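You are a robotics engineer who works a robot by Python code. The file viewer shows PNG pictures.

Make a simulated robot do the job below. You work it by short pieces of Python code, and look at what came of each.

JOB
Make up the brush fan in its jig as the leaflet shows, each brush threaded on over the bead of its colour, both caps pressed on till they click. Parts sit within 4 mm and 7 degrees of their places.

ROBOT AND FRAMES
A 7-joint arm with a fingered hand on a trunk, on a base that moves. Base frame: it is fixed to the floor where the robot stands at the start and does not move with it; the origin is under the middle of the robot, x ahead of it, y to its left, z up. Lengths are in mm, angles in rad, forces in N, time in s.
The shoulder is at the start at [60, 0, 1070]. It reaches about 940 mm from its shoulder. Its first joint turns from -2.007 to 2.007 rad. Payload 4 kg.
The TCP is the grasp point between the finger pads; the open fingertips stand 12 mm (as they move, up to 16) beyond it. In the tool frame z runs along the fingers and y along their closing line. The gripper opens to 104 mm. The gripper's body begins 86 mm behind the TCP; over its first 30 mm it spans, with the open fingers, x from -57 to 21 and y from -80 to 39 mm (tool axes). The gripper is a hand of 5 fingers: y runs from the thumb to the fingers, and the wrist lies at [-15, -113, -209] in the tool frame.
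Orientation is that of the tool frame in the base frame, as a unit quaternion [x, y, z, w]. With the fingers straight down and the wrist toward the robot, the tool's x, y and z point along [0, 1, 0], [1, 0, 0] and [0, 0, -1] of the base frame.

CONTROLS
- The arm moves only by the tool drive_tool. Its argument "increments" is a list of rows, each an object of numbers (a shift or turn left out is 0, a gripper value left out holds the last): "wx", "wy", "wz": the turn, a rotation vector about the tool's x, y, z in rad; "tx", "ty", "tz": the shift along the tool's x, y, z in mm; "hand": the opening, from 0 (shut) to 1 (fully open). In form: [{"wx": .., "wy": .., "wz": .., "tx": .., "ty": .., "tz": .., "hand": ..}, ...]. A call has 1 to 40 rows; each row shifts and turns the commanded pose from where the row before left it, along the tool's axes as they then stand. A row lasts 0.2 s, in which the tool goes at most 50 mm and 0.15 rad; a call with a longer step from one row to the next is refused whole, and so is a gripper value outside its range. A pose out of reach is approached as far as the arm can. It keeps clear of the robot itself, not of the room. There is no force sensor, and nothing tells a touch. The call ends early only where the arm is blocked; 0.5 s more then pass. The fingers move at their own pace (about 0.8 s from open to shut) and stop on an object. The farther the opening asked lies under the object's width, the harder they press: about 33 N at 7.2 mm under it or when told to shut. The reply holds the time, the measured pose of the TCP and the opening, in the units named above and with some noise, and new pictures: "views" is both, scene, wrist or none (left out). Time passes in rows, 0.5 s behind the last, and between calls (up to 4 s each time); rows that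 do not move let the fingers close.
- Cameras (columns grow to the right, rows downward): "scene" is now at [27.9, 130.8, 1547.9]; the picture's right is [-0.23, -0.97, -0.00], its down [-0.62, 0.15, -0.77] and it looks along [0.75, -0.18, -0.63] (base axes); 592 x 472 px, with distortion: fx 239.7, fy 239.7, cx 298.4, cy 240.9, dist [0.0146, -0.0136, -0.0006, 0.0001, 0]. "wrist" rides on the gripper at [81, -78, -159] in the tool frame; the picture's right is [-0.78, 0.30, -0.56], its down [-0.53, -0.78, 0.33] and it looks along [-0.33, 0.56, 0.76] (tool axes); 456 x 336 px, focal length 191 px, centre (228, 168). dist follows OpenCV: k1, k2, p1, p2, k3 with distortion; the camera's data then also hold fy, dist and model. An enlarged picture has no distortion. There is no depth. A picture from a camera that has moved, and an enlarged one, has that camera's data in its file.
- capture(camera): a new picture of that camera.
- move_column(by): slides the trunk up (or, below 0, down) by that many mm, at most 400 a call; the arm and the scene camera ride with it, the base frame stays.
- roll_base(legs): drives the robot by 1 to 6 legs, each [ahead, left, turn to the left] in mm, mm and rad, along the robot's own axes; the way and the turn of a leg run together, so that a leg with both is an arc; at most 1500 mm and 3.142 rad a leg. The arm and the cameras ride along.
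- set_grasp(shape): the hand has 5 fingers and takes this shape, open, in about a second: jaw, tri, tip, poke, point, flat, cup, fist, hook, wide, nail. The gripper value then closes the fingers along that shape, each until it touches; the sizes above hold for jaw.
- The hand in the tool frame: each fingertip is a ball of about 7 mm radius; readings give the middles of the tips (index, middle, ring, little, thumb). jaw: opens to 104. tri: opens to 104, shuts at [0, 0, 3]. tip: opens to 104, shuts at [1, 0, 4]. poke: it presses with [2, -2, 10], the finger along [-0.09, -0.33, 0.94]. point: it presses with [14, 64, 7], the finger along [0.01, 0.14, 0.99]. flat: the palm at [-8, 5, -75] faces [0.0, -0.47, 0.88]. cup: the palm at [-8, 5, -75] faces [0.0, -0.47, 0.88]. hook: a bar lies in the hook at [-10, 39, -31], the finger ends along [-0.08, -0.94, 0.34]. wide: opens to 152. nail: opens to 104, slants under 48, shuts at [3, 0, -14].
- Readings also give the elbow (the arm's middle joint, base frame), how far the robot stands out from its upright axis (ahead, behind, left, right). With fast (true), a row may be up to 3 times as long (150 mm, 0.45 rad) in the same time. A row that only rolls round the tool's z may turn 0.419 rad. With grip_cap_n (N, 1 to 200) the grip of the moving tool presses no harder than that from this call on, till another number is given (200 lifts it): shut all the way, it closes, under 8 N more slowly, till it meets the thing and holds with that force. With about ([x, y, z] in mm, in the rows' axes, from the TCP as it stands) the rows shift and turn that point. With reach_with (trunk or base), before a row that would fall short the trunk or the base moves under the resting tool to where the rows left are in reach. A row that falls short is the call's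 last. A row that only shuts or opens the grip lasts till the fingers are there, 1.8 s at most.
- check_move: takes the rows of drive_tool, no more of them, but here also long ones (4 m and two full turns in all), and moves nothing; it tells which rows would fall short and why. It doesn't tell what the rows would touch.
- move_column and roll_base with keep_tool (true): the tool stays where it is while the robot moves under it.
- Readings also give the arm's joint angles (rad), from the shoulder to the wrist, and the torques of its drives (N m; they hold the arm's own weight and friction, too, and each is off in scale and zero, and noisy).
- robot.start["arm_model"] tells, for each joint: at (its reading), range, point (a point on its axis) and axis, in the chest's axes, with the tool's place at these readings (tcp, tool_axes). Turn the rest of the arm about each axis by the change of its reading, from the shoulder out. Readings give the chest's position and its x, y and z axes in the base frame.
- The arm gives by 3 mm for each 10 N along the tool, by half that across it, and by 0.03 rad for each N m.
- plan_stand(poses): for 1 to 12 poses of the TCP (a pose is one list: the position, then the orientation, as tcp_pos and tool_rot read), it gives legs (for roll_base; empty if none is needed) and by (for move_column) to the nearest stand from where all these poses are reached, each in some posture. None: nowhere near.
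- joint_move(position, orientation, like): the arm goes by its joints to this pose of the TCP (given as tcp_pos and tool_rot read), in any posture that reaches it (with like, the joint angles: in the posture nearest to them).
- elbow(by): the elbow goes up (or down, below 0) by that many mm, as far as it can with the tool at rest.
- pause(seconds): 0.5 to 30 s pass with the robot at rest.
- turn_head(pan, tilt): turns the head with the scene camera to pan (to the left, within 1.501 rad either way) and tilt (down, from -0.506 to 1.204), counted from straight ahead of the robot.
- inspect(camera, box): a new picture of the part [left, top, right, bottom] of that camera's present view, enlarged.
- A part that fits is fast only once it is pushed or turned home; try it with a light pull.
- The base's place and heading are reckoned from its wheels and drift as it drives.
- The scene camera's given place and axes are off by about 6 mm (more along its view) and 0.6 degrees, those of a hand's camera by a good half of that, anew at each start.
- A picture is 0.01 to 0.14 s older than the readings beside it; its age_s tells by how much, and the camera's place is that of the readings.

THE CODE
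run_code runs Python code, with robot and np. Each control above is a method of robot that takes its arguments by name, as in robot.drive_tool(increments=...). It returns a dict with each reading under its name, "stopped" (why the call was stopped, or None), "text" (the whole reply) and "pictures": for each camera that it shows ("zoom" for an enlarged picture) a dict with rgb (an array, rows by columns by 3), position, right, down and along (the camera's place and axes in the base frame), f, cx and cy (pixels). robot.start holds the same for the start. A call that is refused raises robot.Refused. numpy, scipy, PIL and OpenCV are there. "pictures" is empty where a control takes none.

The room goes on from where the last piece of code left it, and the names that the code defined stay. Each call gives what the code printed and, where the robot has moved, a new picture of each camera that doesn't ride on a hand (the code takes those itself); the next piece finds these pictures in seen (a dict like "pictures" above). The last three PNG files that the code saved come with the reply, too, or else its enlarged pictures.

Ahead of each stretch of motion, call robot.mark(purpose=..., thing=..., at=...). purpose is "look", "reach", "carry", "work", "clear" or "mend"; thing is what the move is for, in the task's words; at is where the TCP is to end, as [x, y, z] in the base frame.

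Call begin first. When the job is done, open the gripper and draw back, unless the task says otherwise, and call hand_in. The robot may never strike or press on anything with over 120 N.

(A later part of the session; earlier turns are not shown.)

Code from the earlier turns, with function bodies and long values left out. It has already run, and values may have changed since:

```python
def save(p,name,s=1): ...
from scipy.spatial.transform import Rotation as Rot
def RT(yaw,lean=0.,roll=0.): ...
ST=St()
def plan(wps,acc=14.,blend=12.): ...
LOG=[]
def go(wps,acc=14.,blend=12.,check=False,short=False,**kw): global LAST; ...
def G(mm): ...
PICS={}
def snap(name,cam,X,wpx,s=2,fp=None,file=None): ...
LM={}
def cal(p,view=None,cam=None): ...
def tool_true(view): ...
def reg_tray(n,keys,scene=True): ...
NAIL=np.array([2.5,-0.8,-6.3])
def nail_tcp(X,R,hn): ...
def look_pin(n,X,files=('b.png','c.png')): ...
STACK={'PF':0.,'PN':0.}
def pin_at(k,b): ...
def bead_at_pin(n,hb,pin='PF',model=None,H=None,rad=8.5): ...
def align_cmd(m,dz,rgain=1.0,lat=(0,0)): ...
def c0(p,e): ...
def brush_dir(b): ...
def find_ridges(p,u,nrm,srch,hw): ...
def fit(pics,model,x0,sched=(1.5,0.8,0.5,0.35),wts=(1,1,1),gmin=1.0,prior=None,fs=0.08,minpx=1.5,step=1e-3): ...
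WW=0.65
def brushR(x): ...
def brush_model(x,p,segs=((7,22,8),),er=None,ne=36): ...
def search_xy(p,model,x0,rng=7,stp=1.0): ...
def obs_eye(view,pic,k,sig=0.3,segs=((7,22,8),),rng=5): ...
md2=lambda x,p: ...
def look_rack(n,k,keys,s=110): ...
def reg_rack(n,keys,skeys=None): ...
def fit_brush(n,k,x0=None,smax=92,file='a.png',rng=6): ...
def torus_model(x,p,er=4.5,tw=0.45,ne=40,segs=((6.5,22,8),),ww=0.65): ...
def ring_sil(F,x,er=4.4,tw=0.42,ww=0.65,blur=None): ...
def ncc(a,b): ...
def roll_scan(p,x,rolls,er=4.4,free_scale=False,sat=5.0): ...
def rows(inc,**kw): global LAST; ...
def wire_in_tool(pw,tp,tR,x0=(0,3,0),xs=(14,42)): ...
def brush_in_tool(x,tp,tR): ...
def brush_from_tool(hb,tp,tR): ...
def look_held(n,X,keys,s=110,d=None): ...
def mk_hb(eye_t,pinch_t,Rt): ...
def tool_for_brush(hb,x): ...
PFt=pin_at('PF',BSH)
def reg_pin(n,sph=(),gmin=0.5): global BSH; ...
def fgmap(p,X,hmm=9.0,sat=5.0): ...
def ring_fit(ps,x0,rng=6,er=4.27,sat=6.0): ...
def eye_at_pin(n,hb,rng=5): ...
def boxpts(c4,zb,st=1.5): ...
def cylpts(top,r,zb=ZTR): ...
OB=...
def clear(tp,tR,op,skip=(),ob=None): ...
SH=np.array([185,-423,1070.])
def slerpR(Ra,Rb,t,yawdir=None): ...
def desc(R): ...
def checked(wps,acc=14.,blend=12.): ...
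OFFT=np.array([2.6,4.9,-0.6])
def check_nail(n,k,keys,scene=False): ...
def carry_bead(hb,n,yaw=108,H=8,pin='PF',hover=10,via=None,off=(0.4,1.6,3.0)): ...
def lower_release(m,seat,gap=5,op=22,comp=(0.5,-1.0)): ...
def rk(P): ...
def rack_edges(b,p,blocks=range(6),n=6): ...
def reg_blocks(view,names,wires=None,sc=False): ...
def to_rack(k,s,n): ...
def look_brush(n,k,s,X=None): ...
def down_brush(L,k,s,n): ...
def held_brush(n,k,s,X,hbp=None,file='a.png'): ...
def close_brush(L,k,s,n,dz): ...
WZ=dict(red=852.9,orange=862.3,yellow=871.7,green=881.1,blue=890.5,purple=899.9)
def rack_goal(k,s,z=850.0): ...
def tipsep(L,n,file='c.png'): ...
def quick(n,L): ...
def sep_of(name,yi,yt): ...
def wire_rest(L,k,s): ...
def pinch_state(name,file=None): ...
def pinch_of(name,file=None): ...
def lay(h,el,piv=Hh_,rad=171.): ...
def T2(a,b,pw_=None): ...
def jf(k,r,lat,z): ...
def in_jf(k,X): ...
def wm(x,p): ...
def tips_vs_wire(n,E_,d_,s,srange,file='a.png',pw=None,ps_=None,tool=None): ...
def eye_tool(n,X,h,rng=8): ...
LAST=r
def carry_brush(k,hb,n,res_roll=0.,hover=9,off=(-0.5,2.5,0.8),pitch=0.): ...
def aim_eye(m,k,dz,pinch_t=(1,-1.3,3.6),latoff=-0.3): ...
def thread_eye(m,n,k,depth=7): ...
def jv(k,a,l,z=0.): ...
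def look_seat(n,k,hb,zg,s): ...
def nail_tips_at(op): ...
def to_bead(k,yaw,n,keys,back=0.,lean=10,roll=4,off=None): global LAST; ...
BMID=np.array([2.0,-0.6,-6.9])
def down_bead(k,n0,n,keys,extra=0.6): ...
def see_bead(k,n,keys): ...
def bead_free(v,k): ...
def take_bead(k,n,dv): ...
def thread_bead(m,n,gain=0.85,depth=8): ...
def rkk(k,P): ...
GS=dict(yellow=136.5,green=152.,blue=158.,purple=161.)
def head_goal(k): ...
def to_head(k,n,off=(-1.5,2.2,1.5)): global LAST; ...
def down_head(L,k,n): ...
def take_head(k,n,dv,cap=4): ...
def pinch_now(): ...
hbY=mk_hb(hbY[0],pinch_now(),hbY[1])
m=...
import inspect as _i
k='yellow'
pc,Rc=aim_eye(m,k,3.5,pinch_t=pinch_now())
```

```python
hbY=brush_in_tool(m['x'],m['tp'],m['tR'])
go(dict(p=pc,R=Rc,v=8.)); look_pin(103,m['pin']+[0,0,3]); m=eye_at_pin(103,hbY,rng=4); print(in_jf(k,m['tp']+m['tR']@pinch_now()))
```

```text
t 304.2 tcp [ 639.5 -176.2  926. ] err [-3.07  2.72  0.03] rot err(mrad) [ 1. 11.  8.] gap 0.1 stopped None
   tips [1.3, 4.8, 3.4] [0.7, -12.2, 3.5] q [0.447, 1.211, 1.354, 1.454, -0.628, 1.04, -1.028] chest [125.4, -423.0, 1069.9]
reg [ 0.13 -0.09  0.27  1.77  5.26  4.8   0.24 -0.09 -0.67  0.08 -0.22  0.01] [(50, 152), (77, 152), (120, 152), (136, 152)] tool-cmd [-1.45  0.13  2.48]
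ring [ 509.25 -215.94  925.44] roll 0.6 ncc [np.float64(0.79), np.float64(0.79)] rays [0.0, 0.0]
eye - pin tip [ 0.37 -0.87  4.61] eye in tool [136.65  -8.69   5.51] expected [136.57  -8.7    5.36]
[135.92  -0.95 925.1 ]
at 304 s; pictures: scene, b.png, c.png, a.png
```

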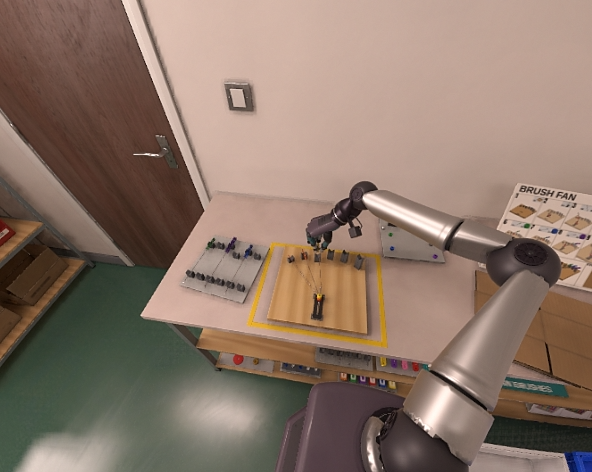

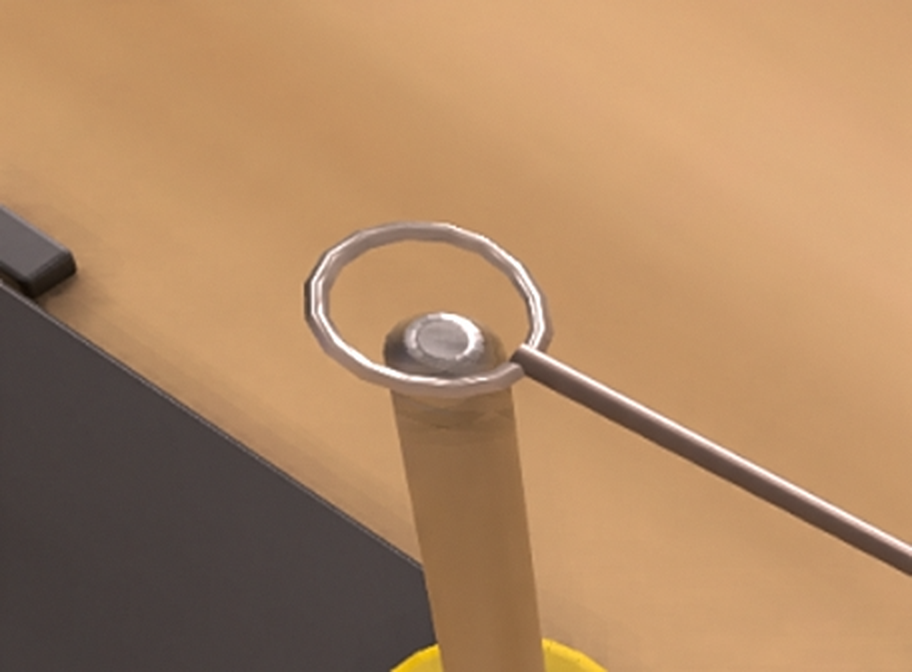

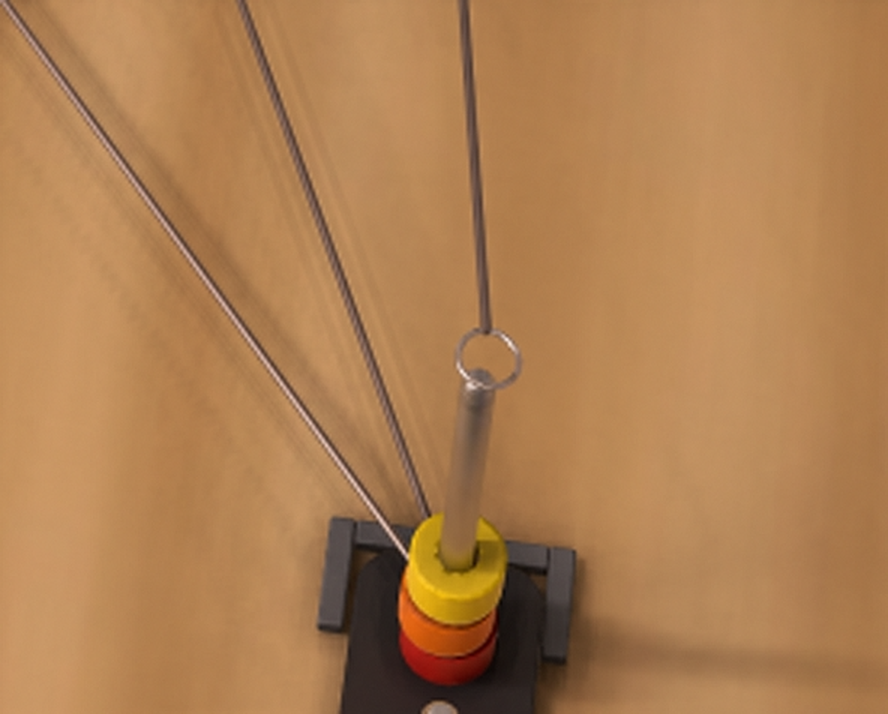

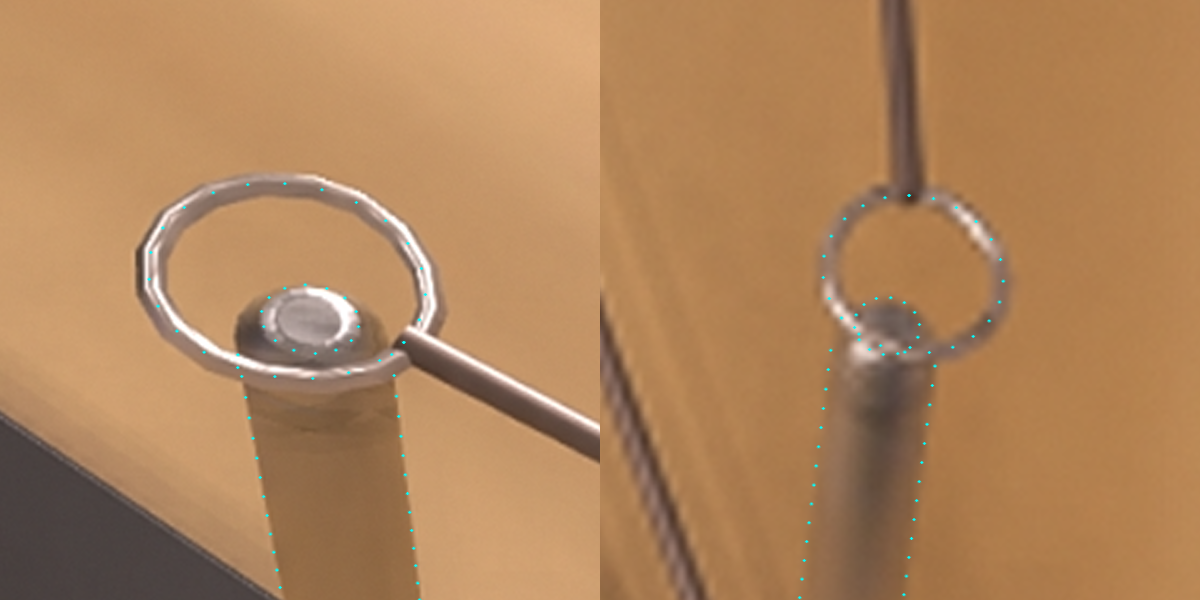

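```python
m=thread_eye(m,104,'yellow')
```

```text
t 305.4 tcp [ 640.6 -176.1  914.6] err [-1.6   1.95  0.25] rot err(mrad) [-2. 15.  8.] gap 0.1 stopped None
   tips [1.3, 4.8, 3.4] [0.7, -12.2, 3.5] q [0.44, 1.227, 1.337, 1.457, -0.635, 1.021, -1.033] chest [125.3, -423.0, 1069.9]
reg [-1.    0.5  -2.21  1.23  6.81  4.73  0.32 -0.13 -0.67  0.07 -0.22  0.01] [(48, 152), (82, 152), (121, 152), (129, 152)] tool-cmd [-1.18  0.92  2.26]
ring [ 509.29 -214.35  914.04] roll -1.1 ncc [np.float64(0.76), np.float64(0.66)] rays [0.05, 0.05]
eye - pin tip [ 0.42  0.71 -6.79] eye in tool [136.53  -8.82   5.24] expected [136.65  -8.69   5.51]
pinch in the V frame [136.31   2.52 913.04]
at 305 s; pictures: scene, b.png, c.png, a.png
```

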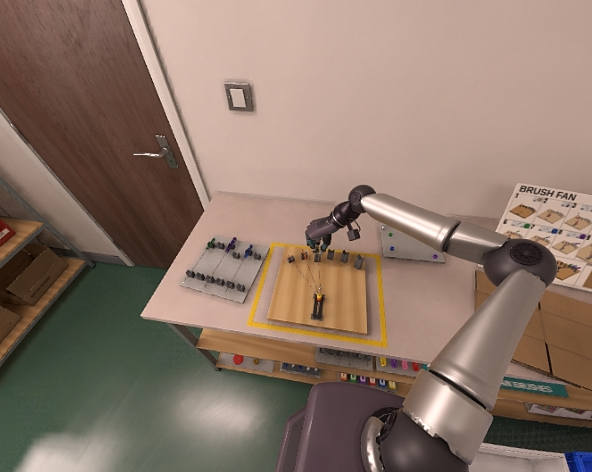

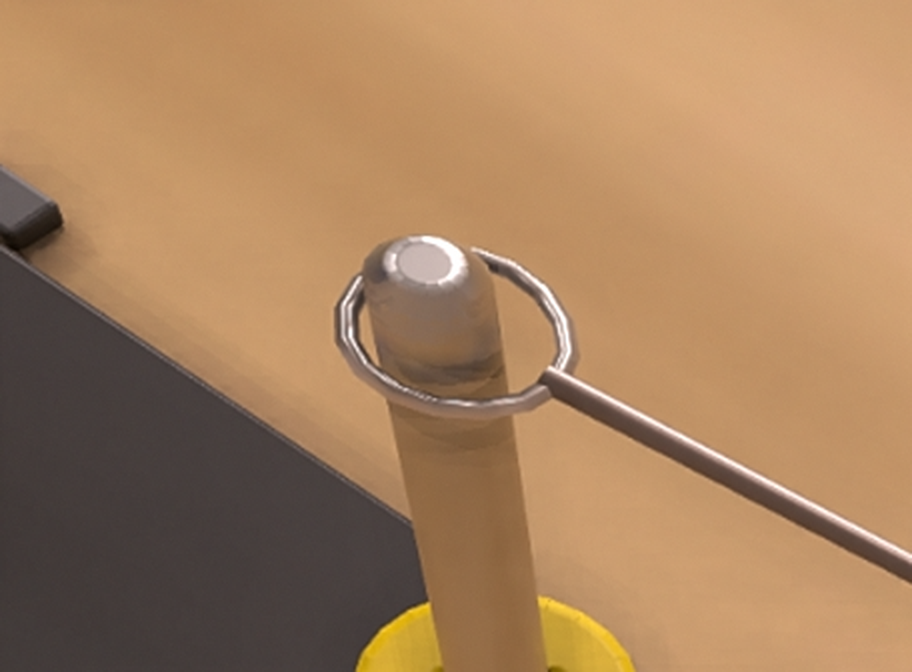

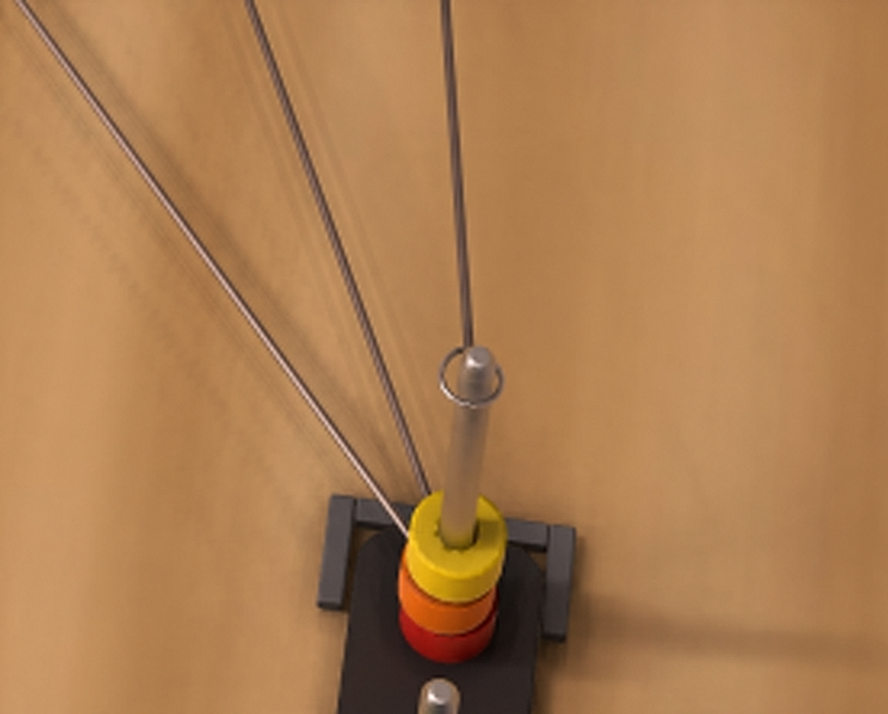

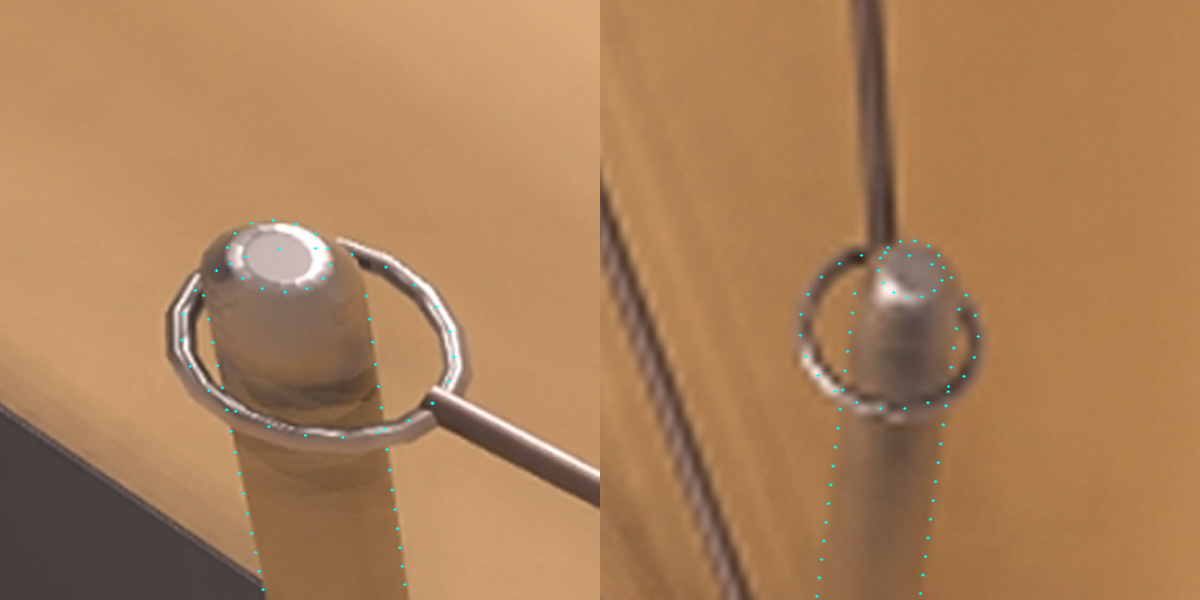

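```python
def look_seat(n,k,hb,zg,s,pt=None):
    pt=pinch_now() if pt is None else np.array(pt)
    look_pin(n,np.r_[PFt[:2],zg],files=('b.png',None)); ps,tp,tR,fix=reg_pin(n); x=ring_fit(ps[:2],brush_from_tool(hb,tp,tR),rng=2.5)
    wv,sv='w%d'%n,'s%d'%n; G_=jf(k,s,0,zg); a=snap(wv+'_h','wrist',G_,110,file='a.png'); b=snap(sv+'_h','scene',G_,45,file='c.png',s=1.5)
    pw,ps_=fix(cal(a,wv)),fix(cal(b,sv))
    def wm(v,p):
        r=np.linspace(s-45,s-14,16); X=np.array([jf(k,q,v[0]*q/s,x[2]+(v[1]-x[2])*q/s) for q in r]); return X,np.tile((X[-1]-X[0])/31,(16,1)),np.ones(16),np.full(16,WW)
    pv=in_jf(k,tp+tR@pt); v,inf=fit([pw,ps_],wm,[pv[1],pv[2]],sched=(2.5,1.5,0.7,0.4),gmin=0.4)
    print('eye',in_jf(k,x[:3]),'pinch',pv,'wire at the pinch',v,inf['per'],'seat',WZ[k]); return dict(x=x,tp=tp,tR=tR,pv=pv,v=v)
hbY=brush_in_tool(m['x'],m['tp'],m['tR'])
pv=in_jf(k,m['tp']+m['tR']@pinch_now()); print(pv,in_jf(k,m['x'][:3]))
dz=WZ[k]+9-pv[2]+1.5
go([dict(p=ST.p+jv(k,0.3,-1.2,dz+6),v=12.),dict(p=ST.p+jv(k,0.4,-1.4,dz),v=6.)],blend=2,acc=6)
q=look_seat(105,k,hbY,WZ[k]+9,GS[k])
```

```text
[136.24   0.67 913.26] [  0.58   0.58 914.04]
t 306.9 tcp [ 640.5 -175.2  883.7] err [-2.43  4.11  0.41] rot err(mrad) [-1. 13.  8.] gap 0.1 stopped None
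   tips [1.3, 4.8, 3.4] [0.7, -12.2, 3.5] q [0.433, 1.271, 1.295, 1.468, -0.66, 0.972, -1.056] chest [125.3, -423.0, 1069.9]
reg [-0.55  1.23 -1.9   3.19  5.68  3.31  0.3  -0.16 -0.61 -0.06 -0.23  0.06] [(30, 152), (101, 152), (92, 152), (128, 152)] tool-cmd [-1.06  1.13  1.8 ]
ring [ 509.82 -215.04  882.35] roll 2.3 ncc [np.float64(0.48), np.float64(0.23)] rays [0.13, 0.13]
eye [  1.05  -0.27 882.35] pinch [136.93  -0.61 881.75] wire at the pinch [  1.23 880.6 ] [(16, 16), (15, 16)] seat 871.7
at 307 s; pictures: scene, b.png, a.png, c.png
```

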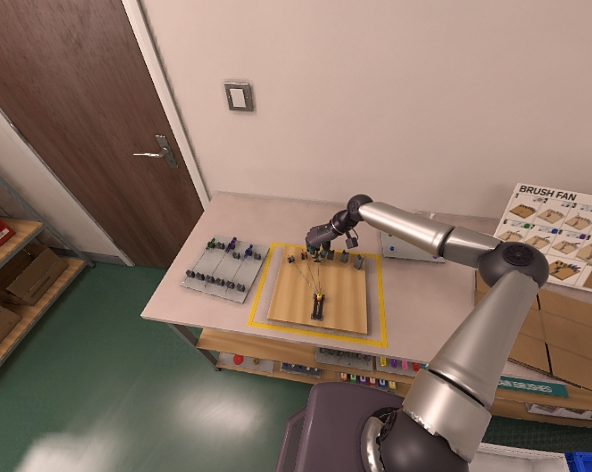

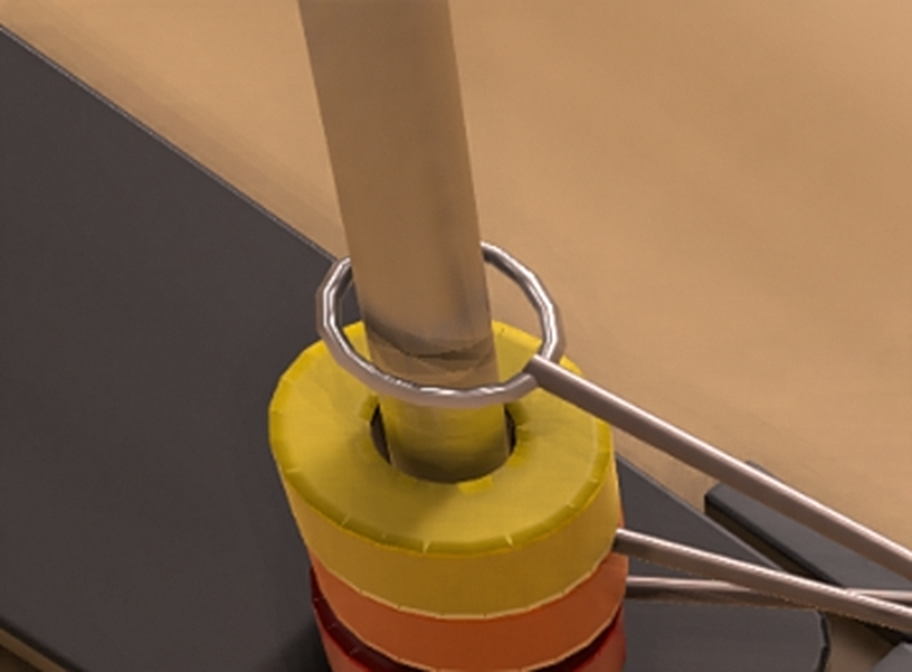

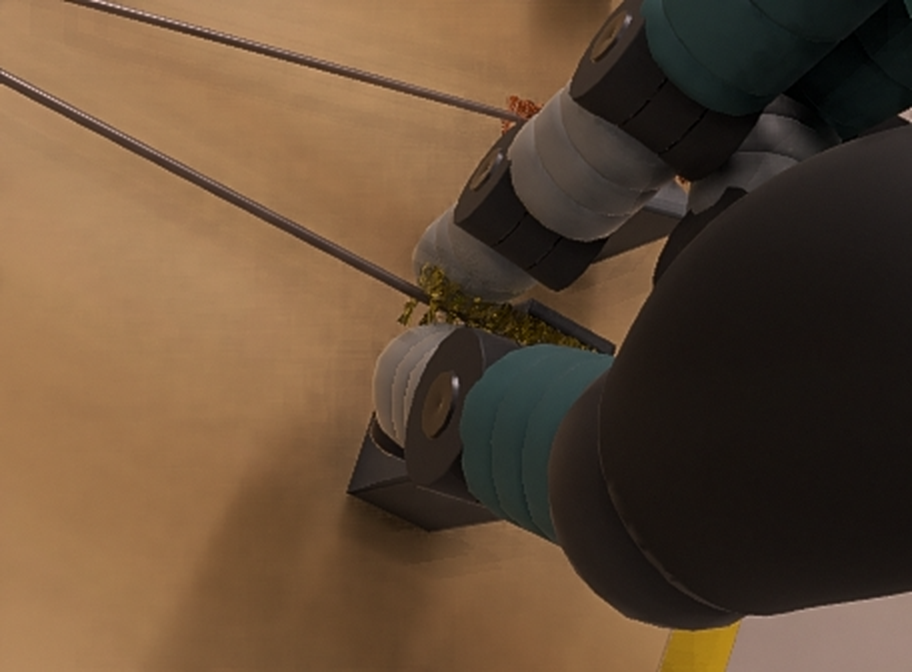

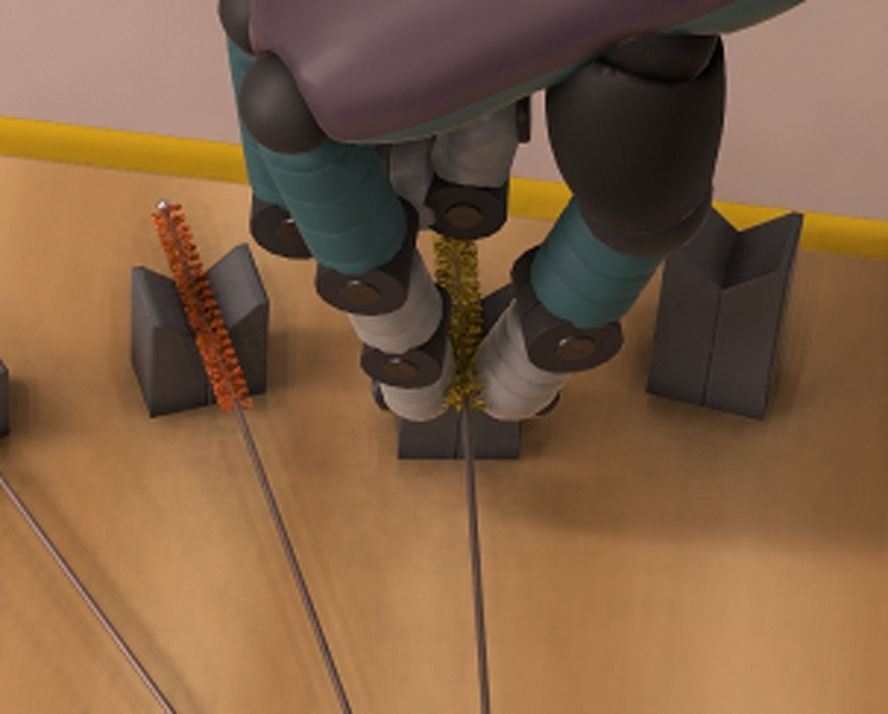

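```python
go(dict(p=ST.p+jv(k,-0.3,-1.0,-8.0),v=3.))
robot.mark(purpose='clear',thing='yellow brush',at=[round(float(v),1) for v in ST.p])
rows([dict(hand=G(5)),dict(hand=G(8)),dict(hand=G(11)),dict(hand=G(15))])
q=look_seat(106,k,hbY,WZ[k]+0.5,GS[k])
```

```text
t 308.1 tcp [ 641.  -176.2  874.8] err [-1.89  4.15 -0.49] rot err(mrad) [ 1. 13.  8.] gap 0.1 stopped None
   tips [1.3, 4.8, 3.4] [0.7, -12.2, 3.5] q [0.431, 1.283, 1.283, 1.468, -0.665, 0.962, -1.063] chest [125.3, -423.0, 1069.9]
t 310.4 tcp [ 641.1 -176.4  874.8] err [-1.79  3.95 -0.49] rot err(mrad) [ 1. 13.  8.] gap 15.0 stopped None
   tips [1.1, 13.8, 3.4] [-0.3, -15.0, 3.0] q [0.433, 1.283, 1.283, 1.468, -0.665, 0.962, -1.065] chest [125.3, -423.0, 1069.9]
[[1.1, 13.8, 3.4], [-8.6, -3.8, -47.2], [-25.2, -8.0, -55.9], [-36.5, -8.6, -62.8], [-0.3, -15.0, 3.0]]
reg [ 0.42  1.45 -1.04  1.15  4.34  4.11  0.28 -0.16 -0.53 -0.03 -0.21  0.1 ] [(25, 152), (103, 152), (90, 152), (130, 152)] tool-cmd [-0.59  1.28  1.32]
ring [ 509.85 -214.08  871.98] roll 9.6 ncc [np.float64(0.41), np.float64(0.16)] rays [0.08, 0.08]
eye [  1.27   0.59 871.98] pinch [137.8    1.42 873.22] wire at the pinch [ -0.38 870.83] [(16, 16), (16, 16)] seat 871.7
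at 310 s; pictures: scene, b.png, a.png, c.png
```

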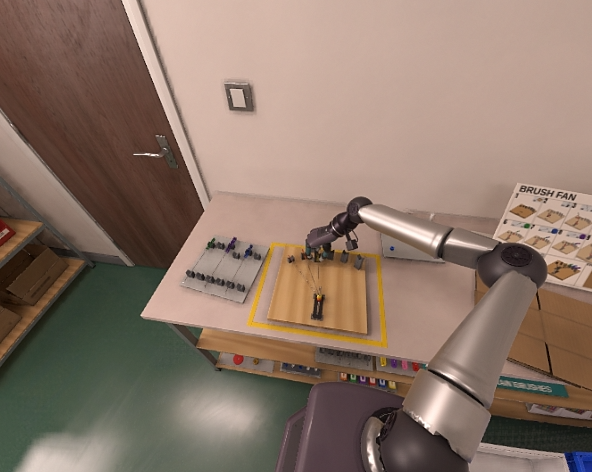

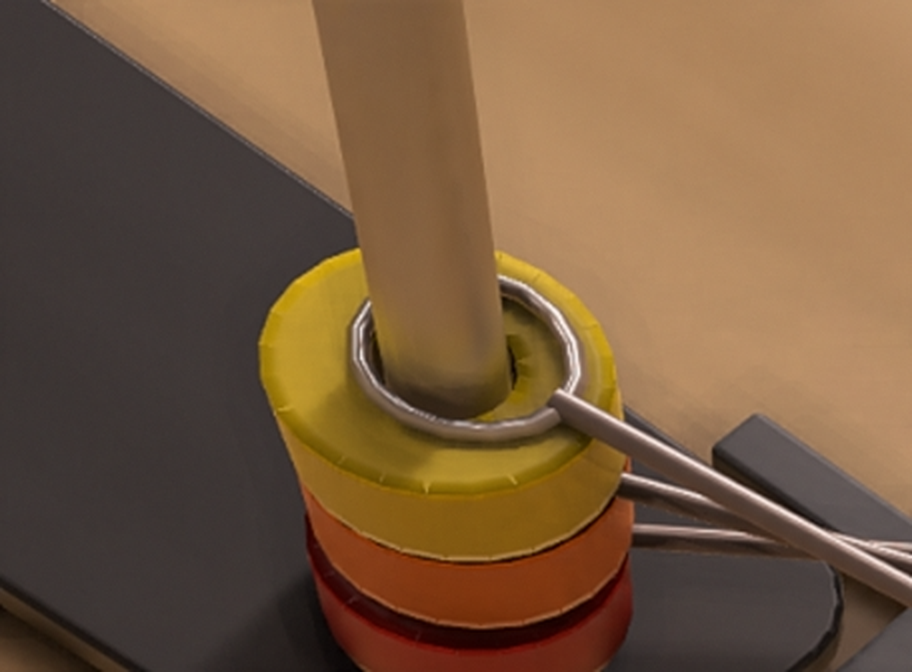

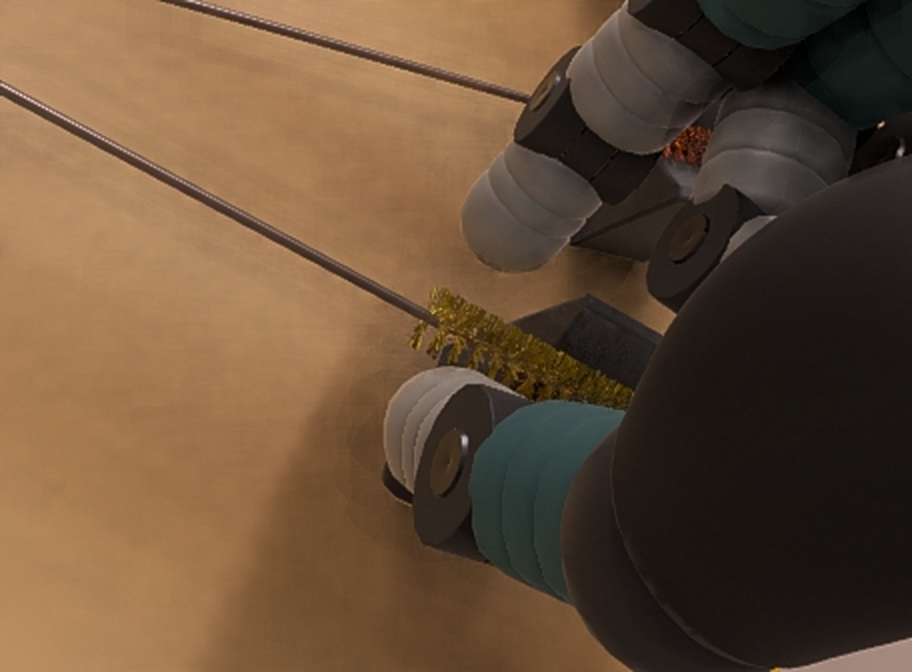

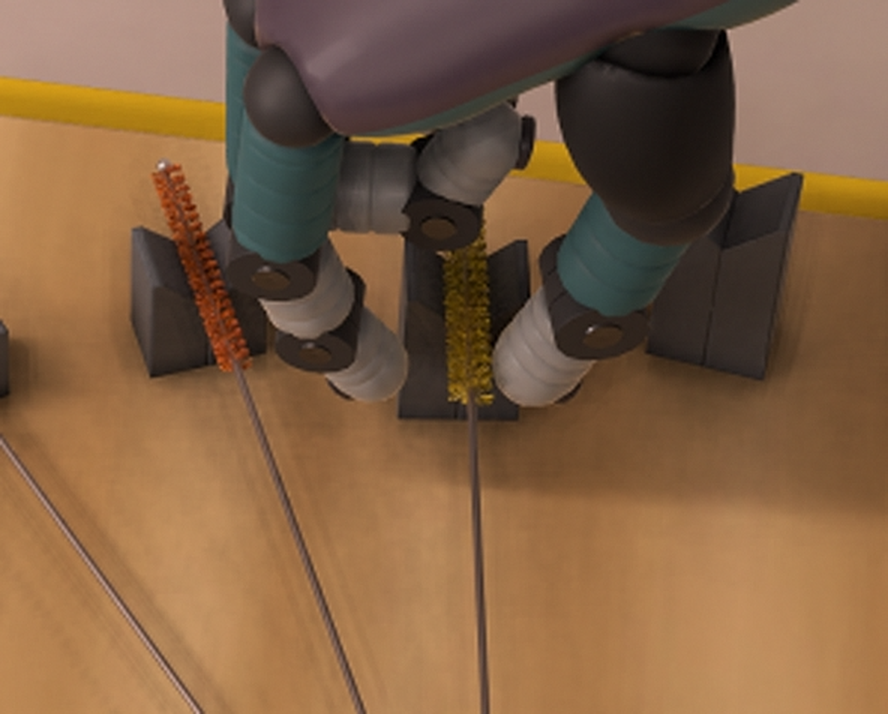

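```python
STACK['PF']+=1.4; print(STACK,list(OB),list(LM),OFFT,BMID,NAIL)
for yaw in (-30,-20,-10,0,10,20,30,45,60,75,90):
    Ro=RT(yaw,10,4); g=nail_tcp(LM['green'],Ro,3); w=g+Ro@[-15,-113,-209]
    print(yaw,clear(g,Ro,22,skip=('green',)),round(np.linalg.norm(w-SH)))
print([ (np.round(l[0],1).tolist(),round(desc(l[1])[0],1)) for l in LOG[-22:]])
```

```text
{'PF': 28.2, 'PN': 0.0} ['plate', 'rail1', 'rail2', 'rails3', 'ring', 'tube', 'cap1', 'cap2', 'green', 'blue', 'purple', 'black'] ['black', 'blue', 'green', 'orange', 'purple', 'red', 'yellow', 'pin1top', 'pin2top', 'n1', 'n2', 'n3', 'n4', 'PF', 'PN', 'eye_red', 'eye_orange', 'eye_yellow', 'eye_green', 'eye_blue', 'eye_purple', 'eye_held'] [ 2.6  4.9 -0.6] [ 2.  -0.6 -6.9] [ 2.5 -0.8 -6.3]
-30 ('plate', np.float64(6.8), np.float64(2.0)) 571
-20 ('plate', np.float64(6.6), np.float64(2.0)) 573
-10 ('plate', np.float64(5.8), np.float64(2.0)) 578
0 ('plate', np.float64(5.9), np.float64(2.0)) 588
10 ('plate', np.float64(6.8), np.float64(2.0)) 600
20 ('cap1', np.float64(1.7), np.float64(2.0)) 616
30 ('cap1', np.float64(-4.3), np.float64(2.0)) 633
45 ('cap1', np.float64(-8.4), np.float64(2.0)) 661
60 ('cap1', np.float64(-4.8), np.float64(2.0)) 690
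75 ('cap1', np.float64(4.1), np.float64(2.0)) 718
90 ('cap1', np.float64(6.0), np.float64(2.0)) 743
[([645.4, -136.9, 871.6], 117.1), ([645.9, -136.1, 866.6], 117.1), ([645.9, -136.1, 866.6], 117.1), ([952.5, -400.6, 871.2], -14.3), ([968.6, -400.4, 830.3], -14.3), ([969.4, -399.8, 829.6], -14.3), ([969.4, -399.8, 839.6], -14.3), ([508.0, -216.7, 925.8], 108.0), ([510.8, -216.4, 919.9], 108.0), ([509.9, -215.5, 909.1], 108.0), ([510.8, -217.1, 863.3], 108.0), ([510.8, -217.1, 863.3], 108.0), ([589.6, 115.4, 892.3], 88.3), ([590.7, 114.5, 850.2], 88.3), ([591.0, 114.8, 848.4], 88.3), ([591.0, 114.8, 870.4], 88.3), ([640.8, -179.9, 929.7], 102.4), ([642.6, -178.9, 926.0], 101.8), ([642.2, -178.1, 914.4], 101.8), ([642.9, -179.3, 883.3], 101.8), ([642.9, -180.4, 875.3], 101.8), ([642.9, -180.4, 875.3], 101.8)]
at 310 s; pictures: none, as the robot has not moved
```

```python
def to_bead(k,yaw,n,keys,back=0.,lean=10,roll=4,off=None,side=-1.5,op=None):
    global LAST
    Ro=RT(yaw,lean,roll); g=nail_tcp(LM[k],Ro,3); off=OFFT if off is None else np.array(off); R0=ST.R.copy(); p0=ST.p.copy(); hov=g-off+[-back,0,45]
    up=p0-R0[:,2]*28+R0[:,1]*side; f=lambda t:(p0*(1-t)+hov*t)[:2]
    wps=[dict(p=p0-R0[:,2]*4+R0[:,1]*side,v=6.,hand=op or ST.hand),dict(p=up,v=18.),dict(p=np.r_[f(0.08),max(945,p0[2]+55)],R=slerpR(R0,Ro,0.08)),dict(p=np.r_[f(0.5),max(962,p0[2]+60)],R=slerpR(R0,Ro,0.55)),dict(p=np.r_[f(0.92),922],R=slerpR(R0,Ro,0.95)),dict(p=hov,R=Ro,v=30.)]
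    if not checked(wps+[dict(p=g-off)],blend=8): return
    robot.mark(purpose='reach',thing=k+' bead',at=[round(float(v),1) for v in g])
    go(wps,blend=8); r=robot.set_grasp(shape='nail'); LAST=r; ST.hand=1.0
    reg_tray(n,keys,scene=False); tp,tR=tool_true('w%d'%n); print('tool-cmd',tp-ST.p,np.degrees(Rot.from_matrix(tR@ST.R.T).as_rotvec()))
    save(PICS['w%d_full'%n],'a.png',2); snap('s%d_j'%n,'scene',[590,-170,860],110,file='b.png',s=1.5); return True
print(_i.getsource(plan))
keys=['green','blue','black','purple']
to_bead('green',5,107,keys,off=(1.5,5.3,-2),op=G(18))
```

```text
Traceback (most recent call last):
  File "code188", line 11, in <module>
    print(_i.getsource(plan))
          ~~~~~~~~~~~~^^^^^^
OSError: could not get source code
at 310 s; pictures: none, as the robot has not moved
```

```python
keys=['green','blue','black','purple']
to_bead('green',5,107,keys,off=(1.5,5.3,-2),op=G(18))
```

```text
20 rows: every row is in reach
t 314.8 tcp [ 865.  -433.2  867.7] err [-0.21  5.54 -4.91] rot err(mrad) [ 3. 12.  4.] gap 18.4 stopped None
   tips [0.0, 16.8, 4.1] [-0.4, -17.3, 2.9] q [0.501, 1.122, 0.752, 1.114, -0.611, 0.578, 0.119] chest [124.3, -424.0, 1071.2]
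wrist offsets [[0.69, 0.8, 0.13], [0.56, 0.86, 0.24]]
reg w107 [-0.57 -0.85 -0.49 -0.19  0.17  0.57] rms 0.05 2
tool-cmd [ 0.38  4.62 -4.08] [0.13 0.62 0.32]
at 316 s; pictures: scene, a.png, b.png
```

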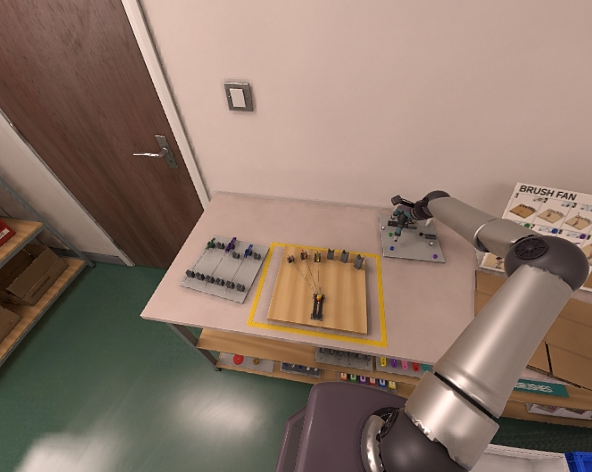

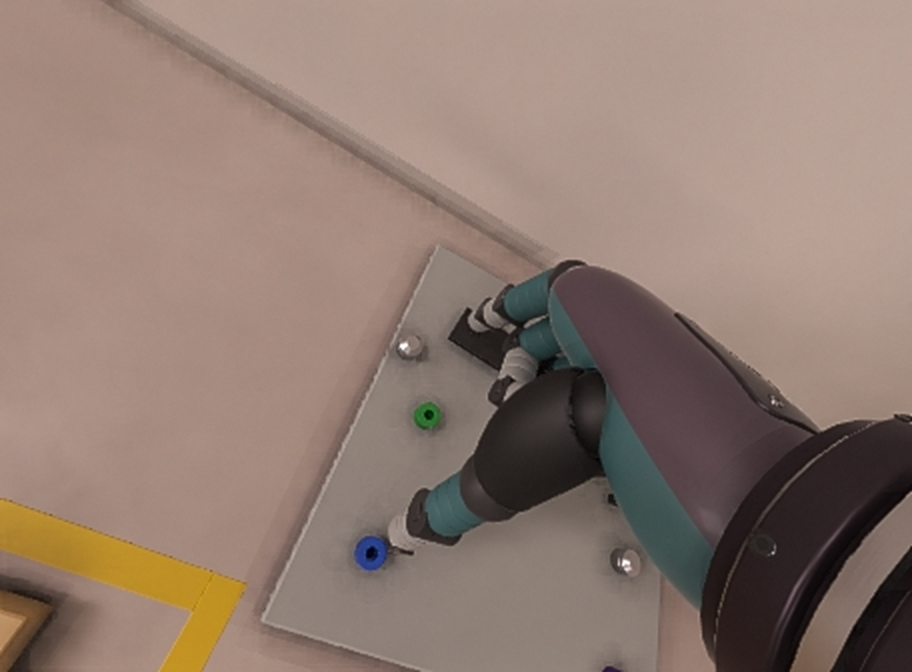

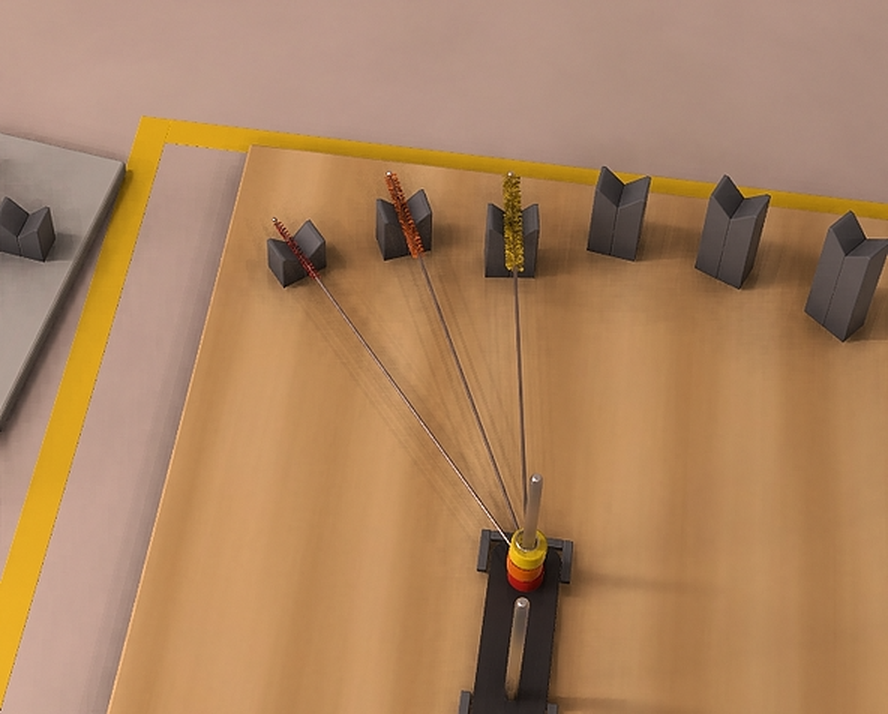

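```python
dv=down_bead('green',107,108,keys); print(bead_free('w108','green')-BMID)
```

```text
t 317.5 tcp [ 864.6 -433.1  826.9] err [-1.36  4.37 -3.88] rot err(mrad) [ 3. 12.  4.] gap 24.1 stopped None
   tips [2.9, 16.7, -13.7] [2.0, -21.0, -14.2] q [0.485, 1.183, 0.716, 1.114, -0.623, 0.51, 0.115] chest [124.3, -424.0, 1071.2]
wrist offsets [[-0.98, -0.69, 0.12], [-1.0, -0.57, 0.21]]
reg w108 [ 0.97  0.72 -0.14 -0.    0.32  1.28] rms 0.08 2
tool-cmd [-1.01  3.59 -3.32] bead mid in tool [ 2.63  0.99 -5.53] to go (tool) [0.63 1.59 1.37] nail height 4.9 [2.9, 16.7, -13.7] [2.0, -21.0, -14.2]
w108 green z 837.76 82 mid in tool [ 2.87  0.76 -5.97]
[0.87 1.36 0.93]
at 317 s; pictures: scene, b.png
```

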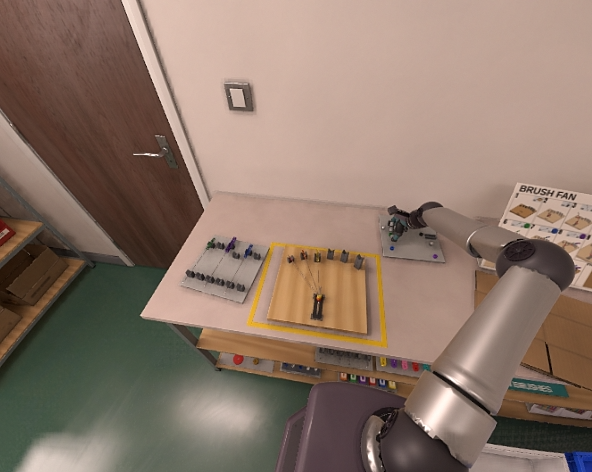

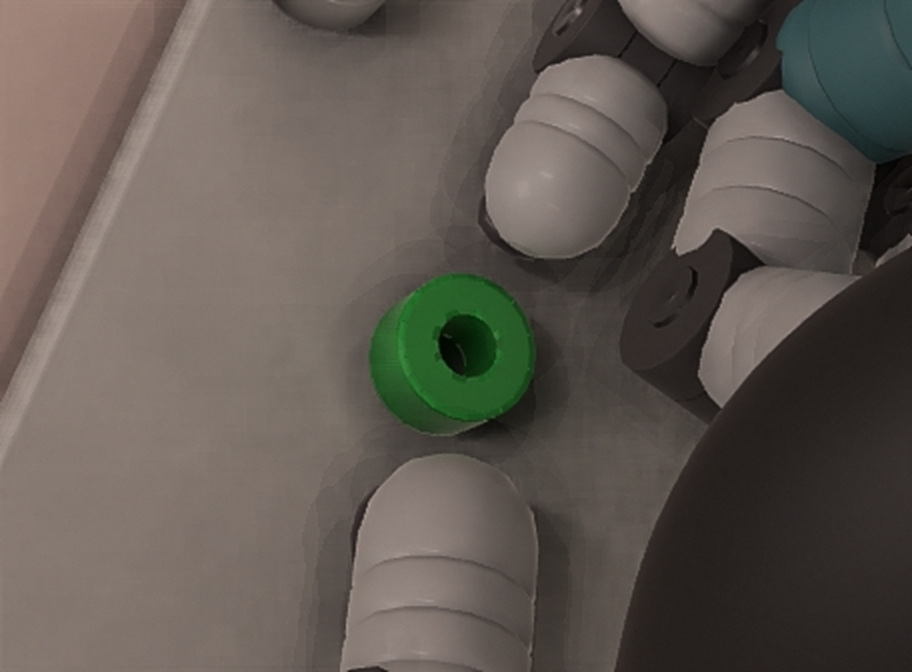

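```python
hb=take_bead('green',109,np.array([0.75,1.4,1.1]))
```

```text
t 320.0 tcp [ 866.9 -432.1  827.1] err [-0.29  4.32 -2.64] rot err(mrad) [ 3. 12.  4.] gap 8.3 stopped None
   tips [3.7, 10.1, -13.7] [3.1, -14.7, -14.8] q [0.478, 1.19, 0.714, 1.101, -0.623, 0.513, 0.115] chest [124.1, -424.0, 1071.2]
[[3.7, 10.1, -13.7], [-8.3, -3.2, -56.8], [-25.8, -5.4, -63.7], [-37.1, -6.2, -69.4], [3.1, -14.7, -14.8]]
t 320.8 tcp [ 867.1 -432.5  836.2] err [-0.09  3.92 -3.54] rot err(mrad) [ 3. 12.  4.] gap 8.0 stopped None
   tips [3.7, 10.1, -13.7] [3.1, -14.7, -14.8] q [0.482, 1.175, 0.719, 1.107, -0.616, 0.525, 0.113] chest [124.3, -424.0, 1071.2]
w109 top (tool) [  3.47  -2.27 -11.16] axis (tool) [ 0.2  -0.16 -0.97] tilt deg (world) [-4.51  1.05] 62 66 tips [  3.23  10.25 -14.  ] [  2.31 -12.89 -14.6 ]
guess [ 2.39 -1.21 -9.1 ] [ 0.22 -0.11 -0.97]
at 321 s; pictures: scene, b.png, a.png
```

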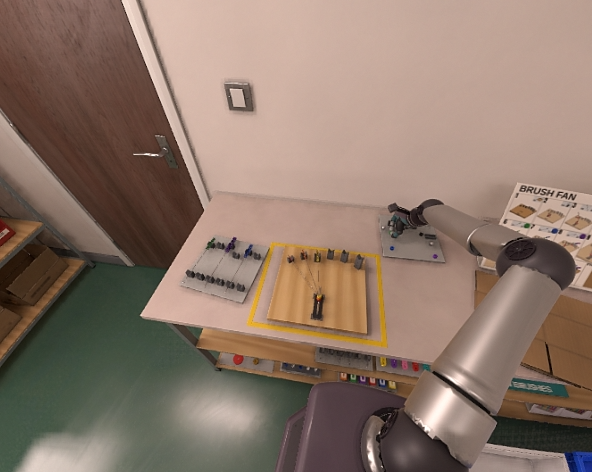

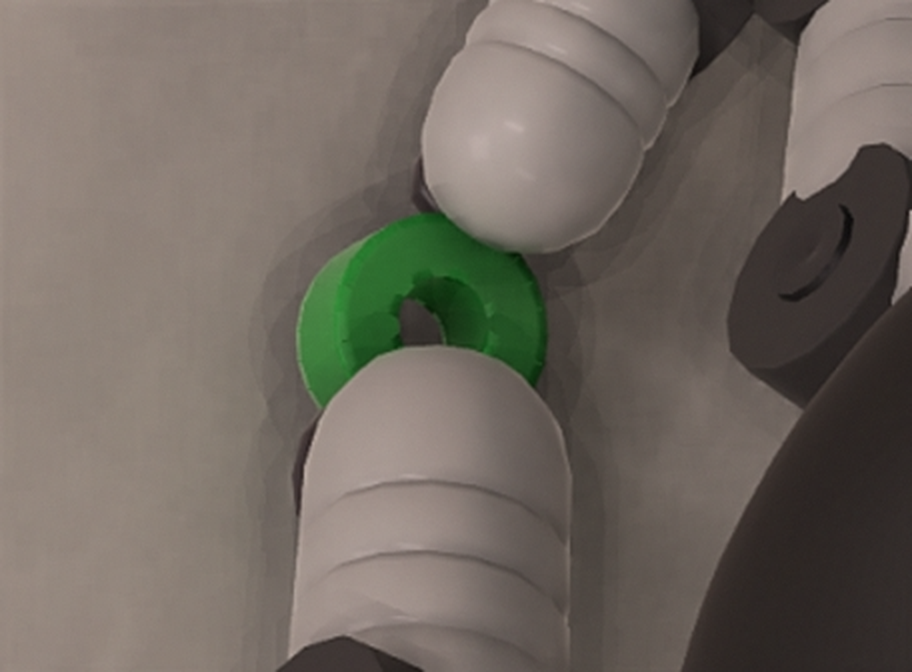

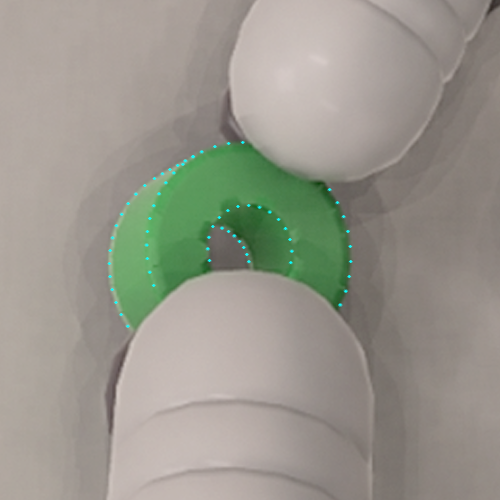

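```python
del OB['green']
if carry_bead(hb,110,hover=8,off=(0,2,0.5)): m=bead_at_pin(110,hb)
```

```text
19 rows: every row is in reach
t 325.1 tcp [ 505.9 -213.6  927.6] err [-3.11  3.07  0.75] rot err(mrad) [-2. 10.  5.] gap 8.0 stopped None
   tips [3.7, 10.1, -13.7] [1.9, -14.5, -15.7] q [0.565, 1.1, 1.389, 1.784, -0.553, 1.103, -0.887] chest [124.1, -422.9, 1071.1]
reg [ 0.24 -0.13  0.69  4.4   0.86 -0.91  0.13 -0.1  -0.14  0.16 -0.22 -0.01] [(25, 152), (50, 152), (83, 152), (113, 152)] held [(63, 142), (74, 142)] of [65, 74] med 0.054 tool-cmd [-2.19  2.18  0.3 ]
bottom - pin tip [-2.47 -0.18 10.04] tilt [ 0.51 -3.95] in tool [  3.25  -2.4  -10.96] [ 0.24 -0.17 -0.96]
at 325 s; pictures: scene, b.png, c.png, a.png
```

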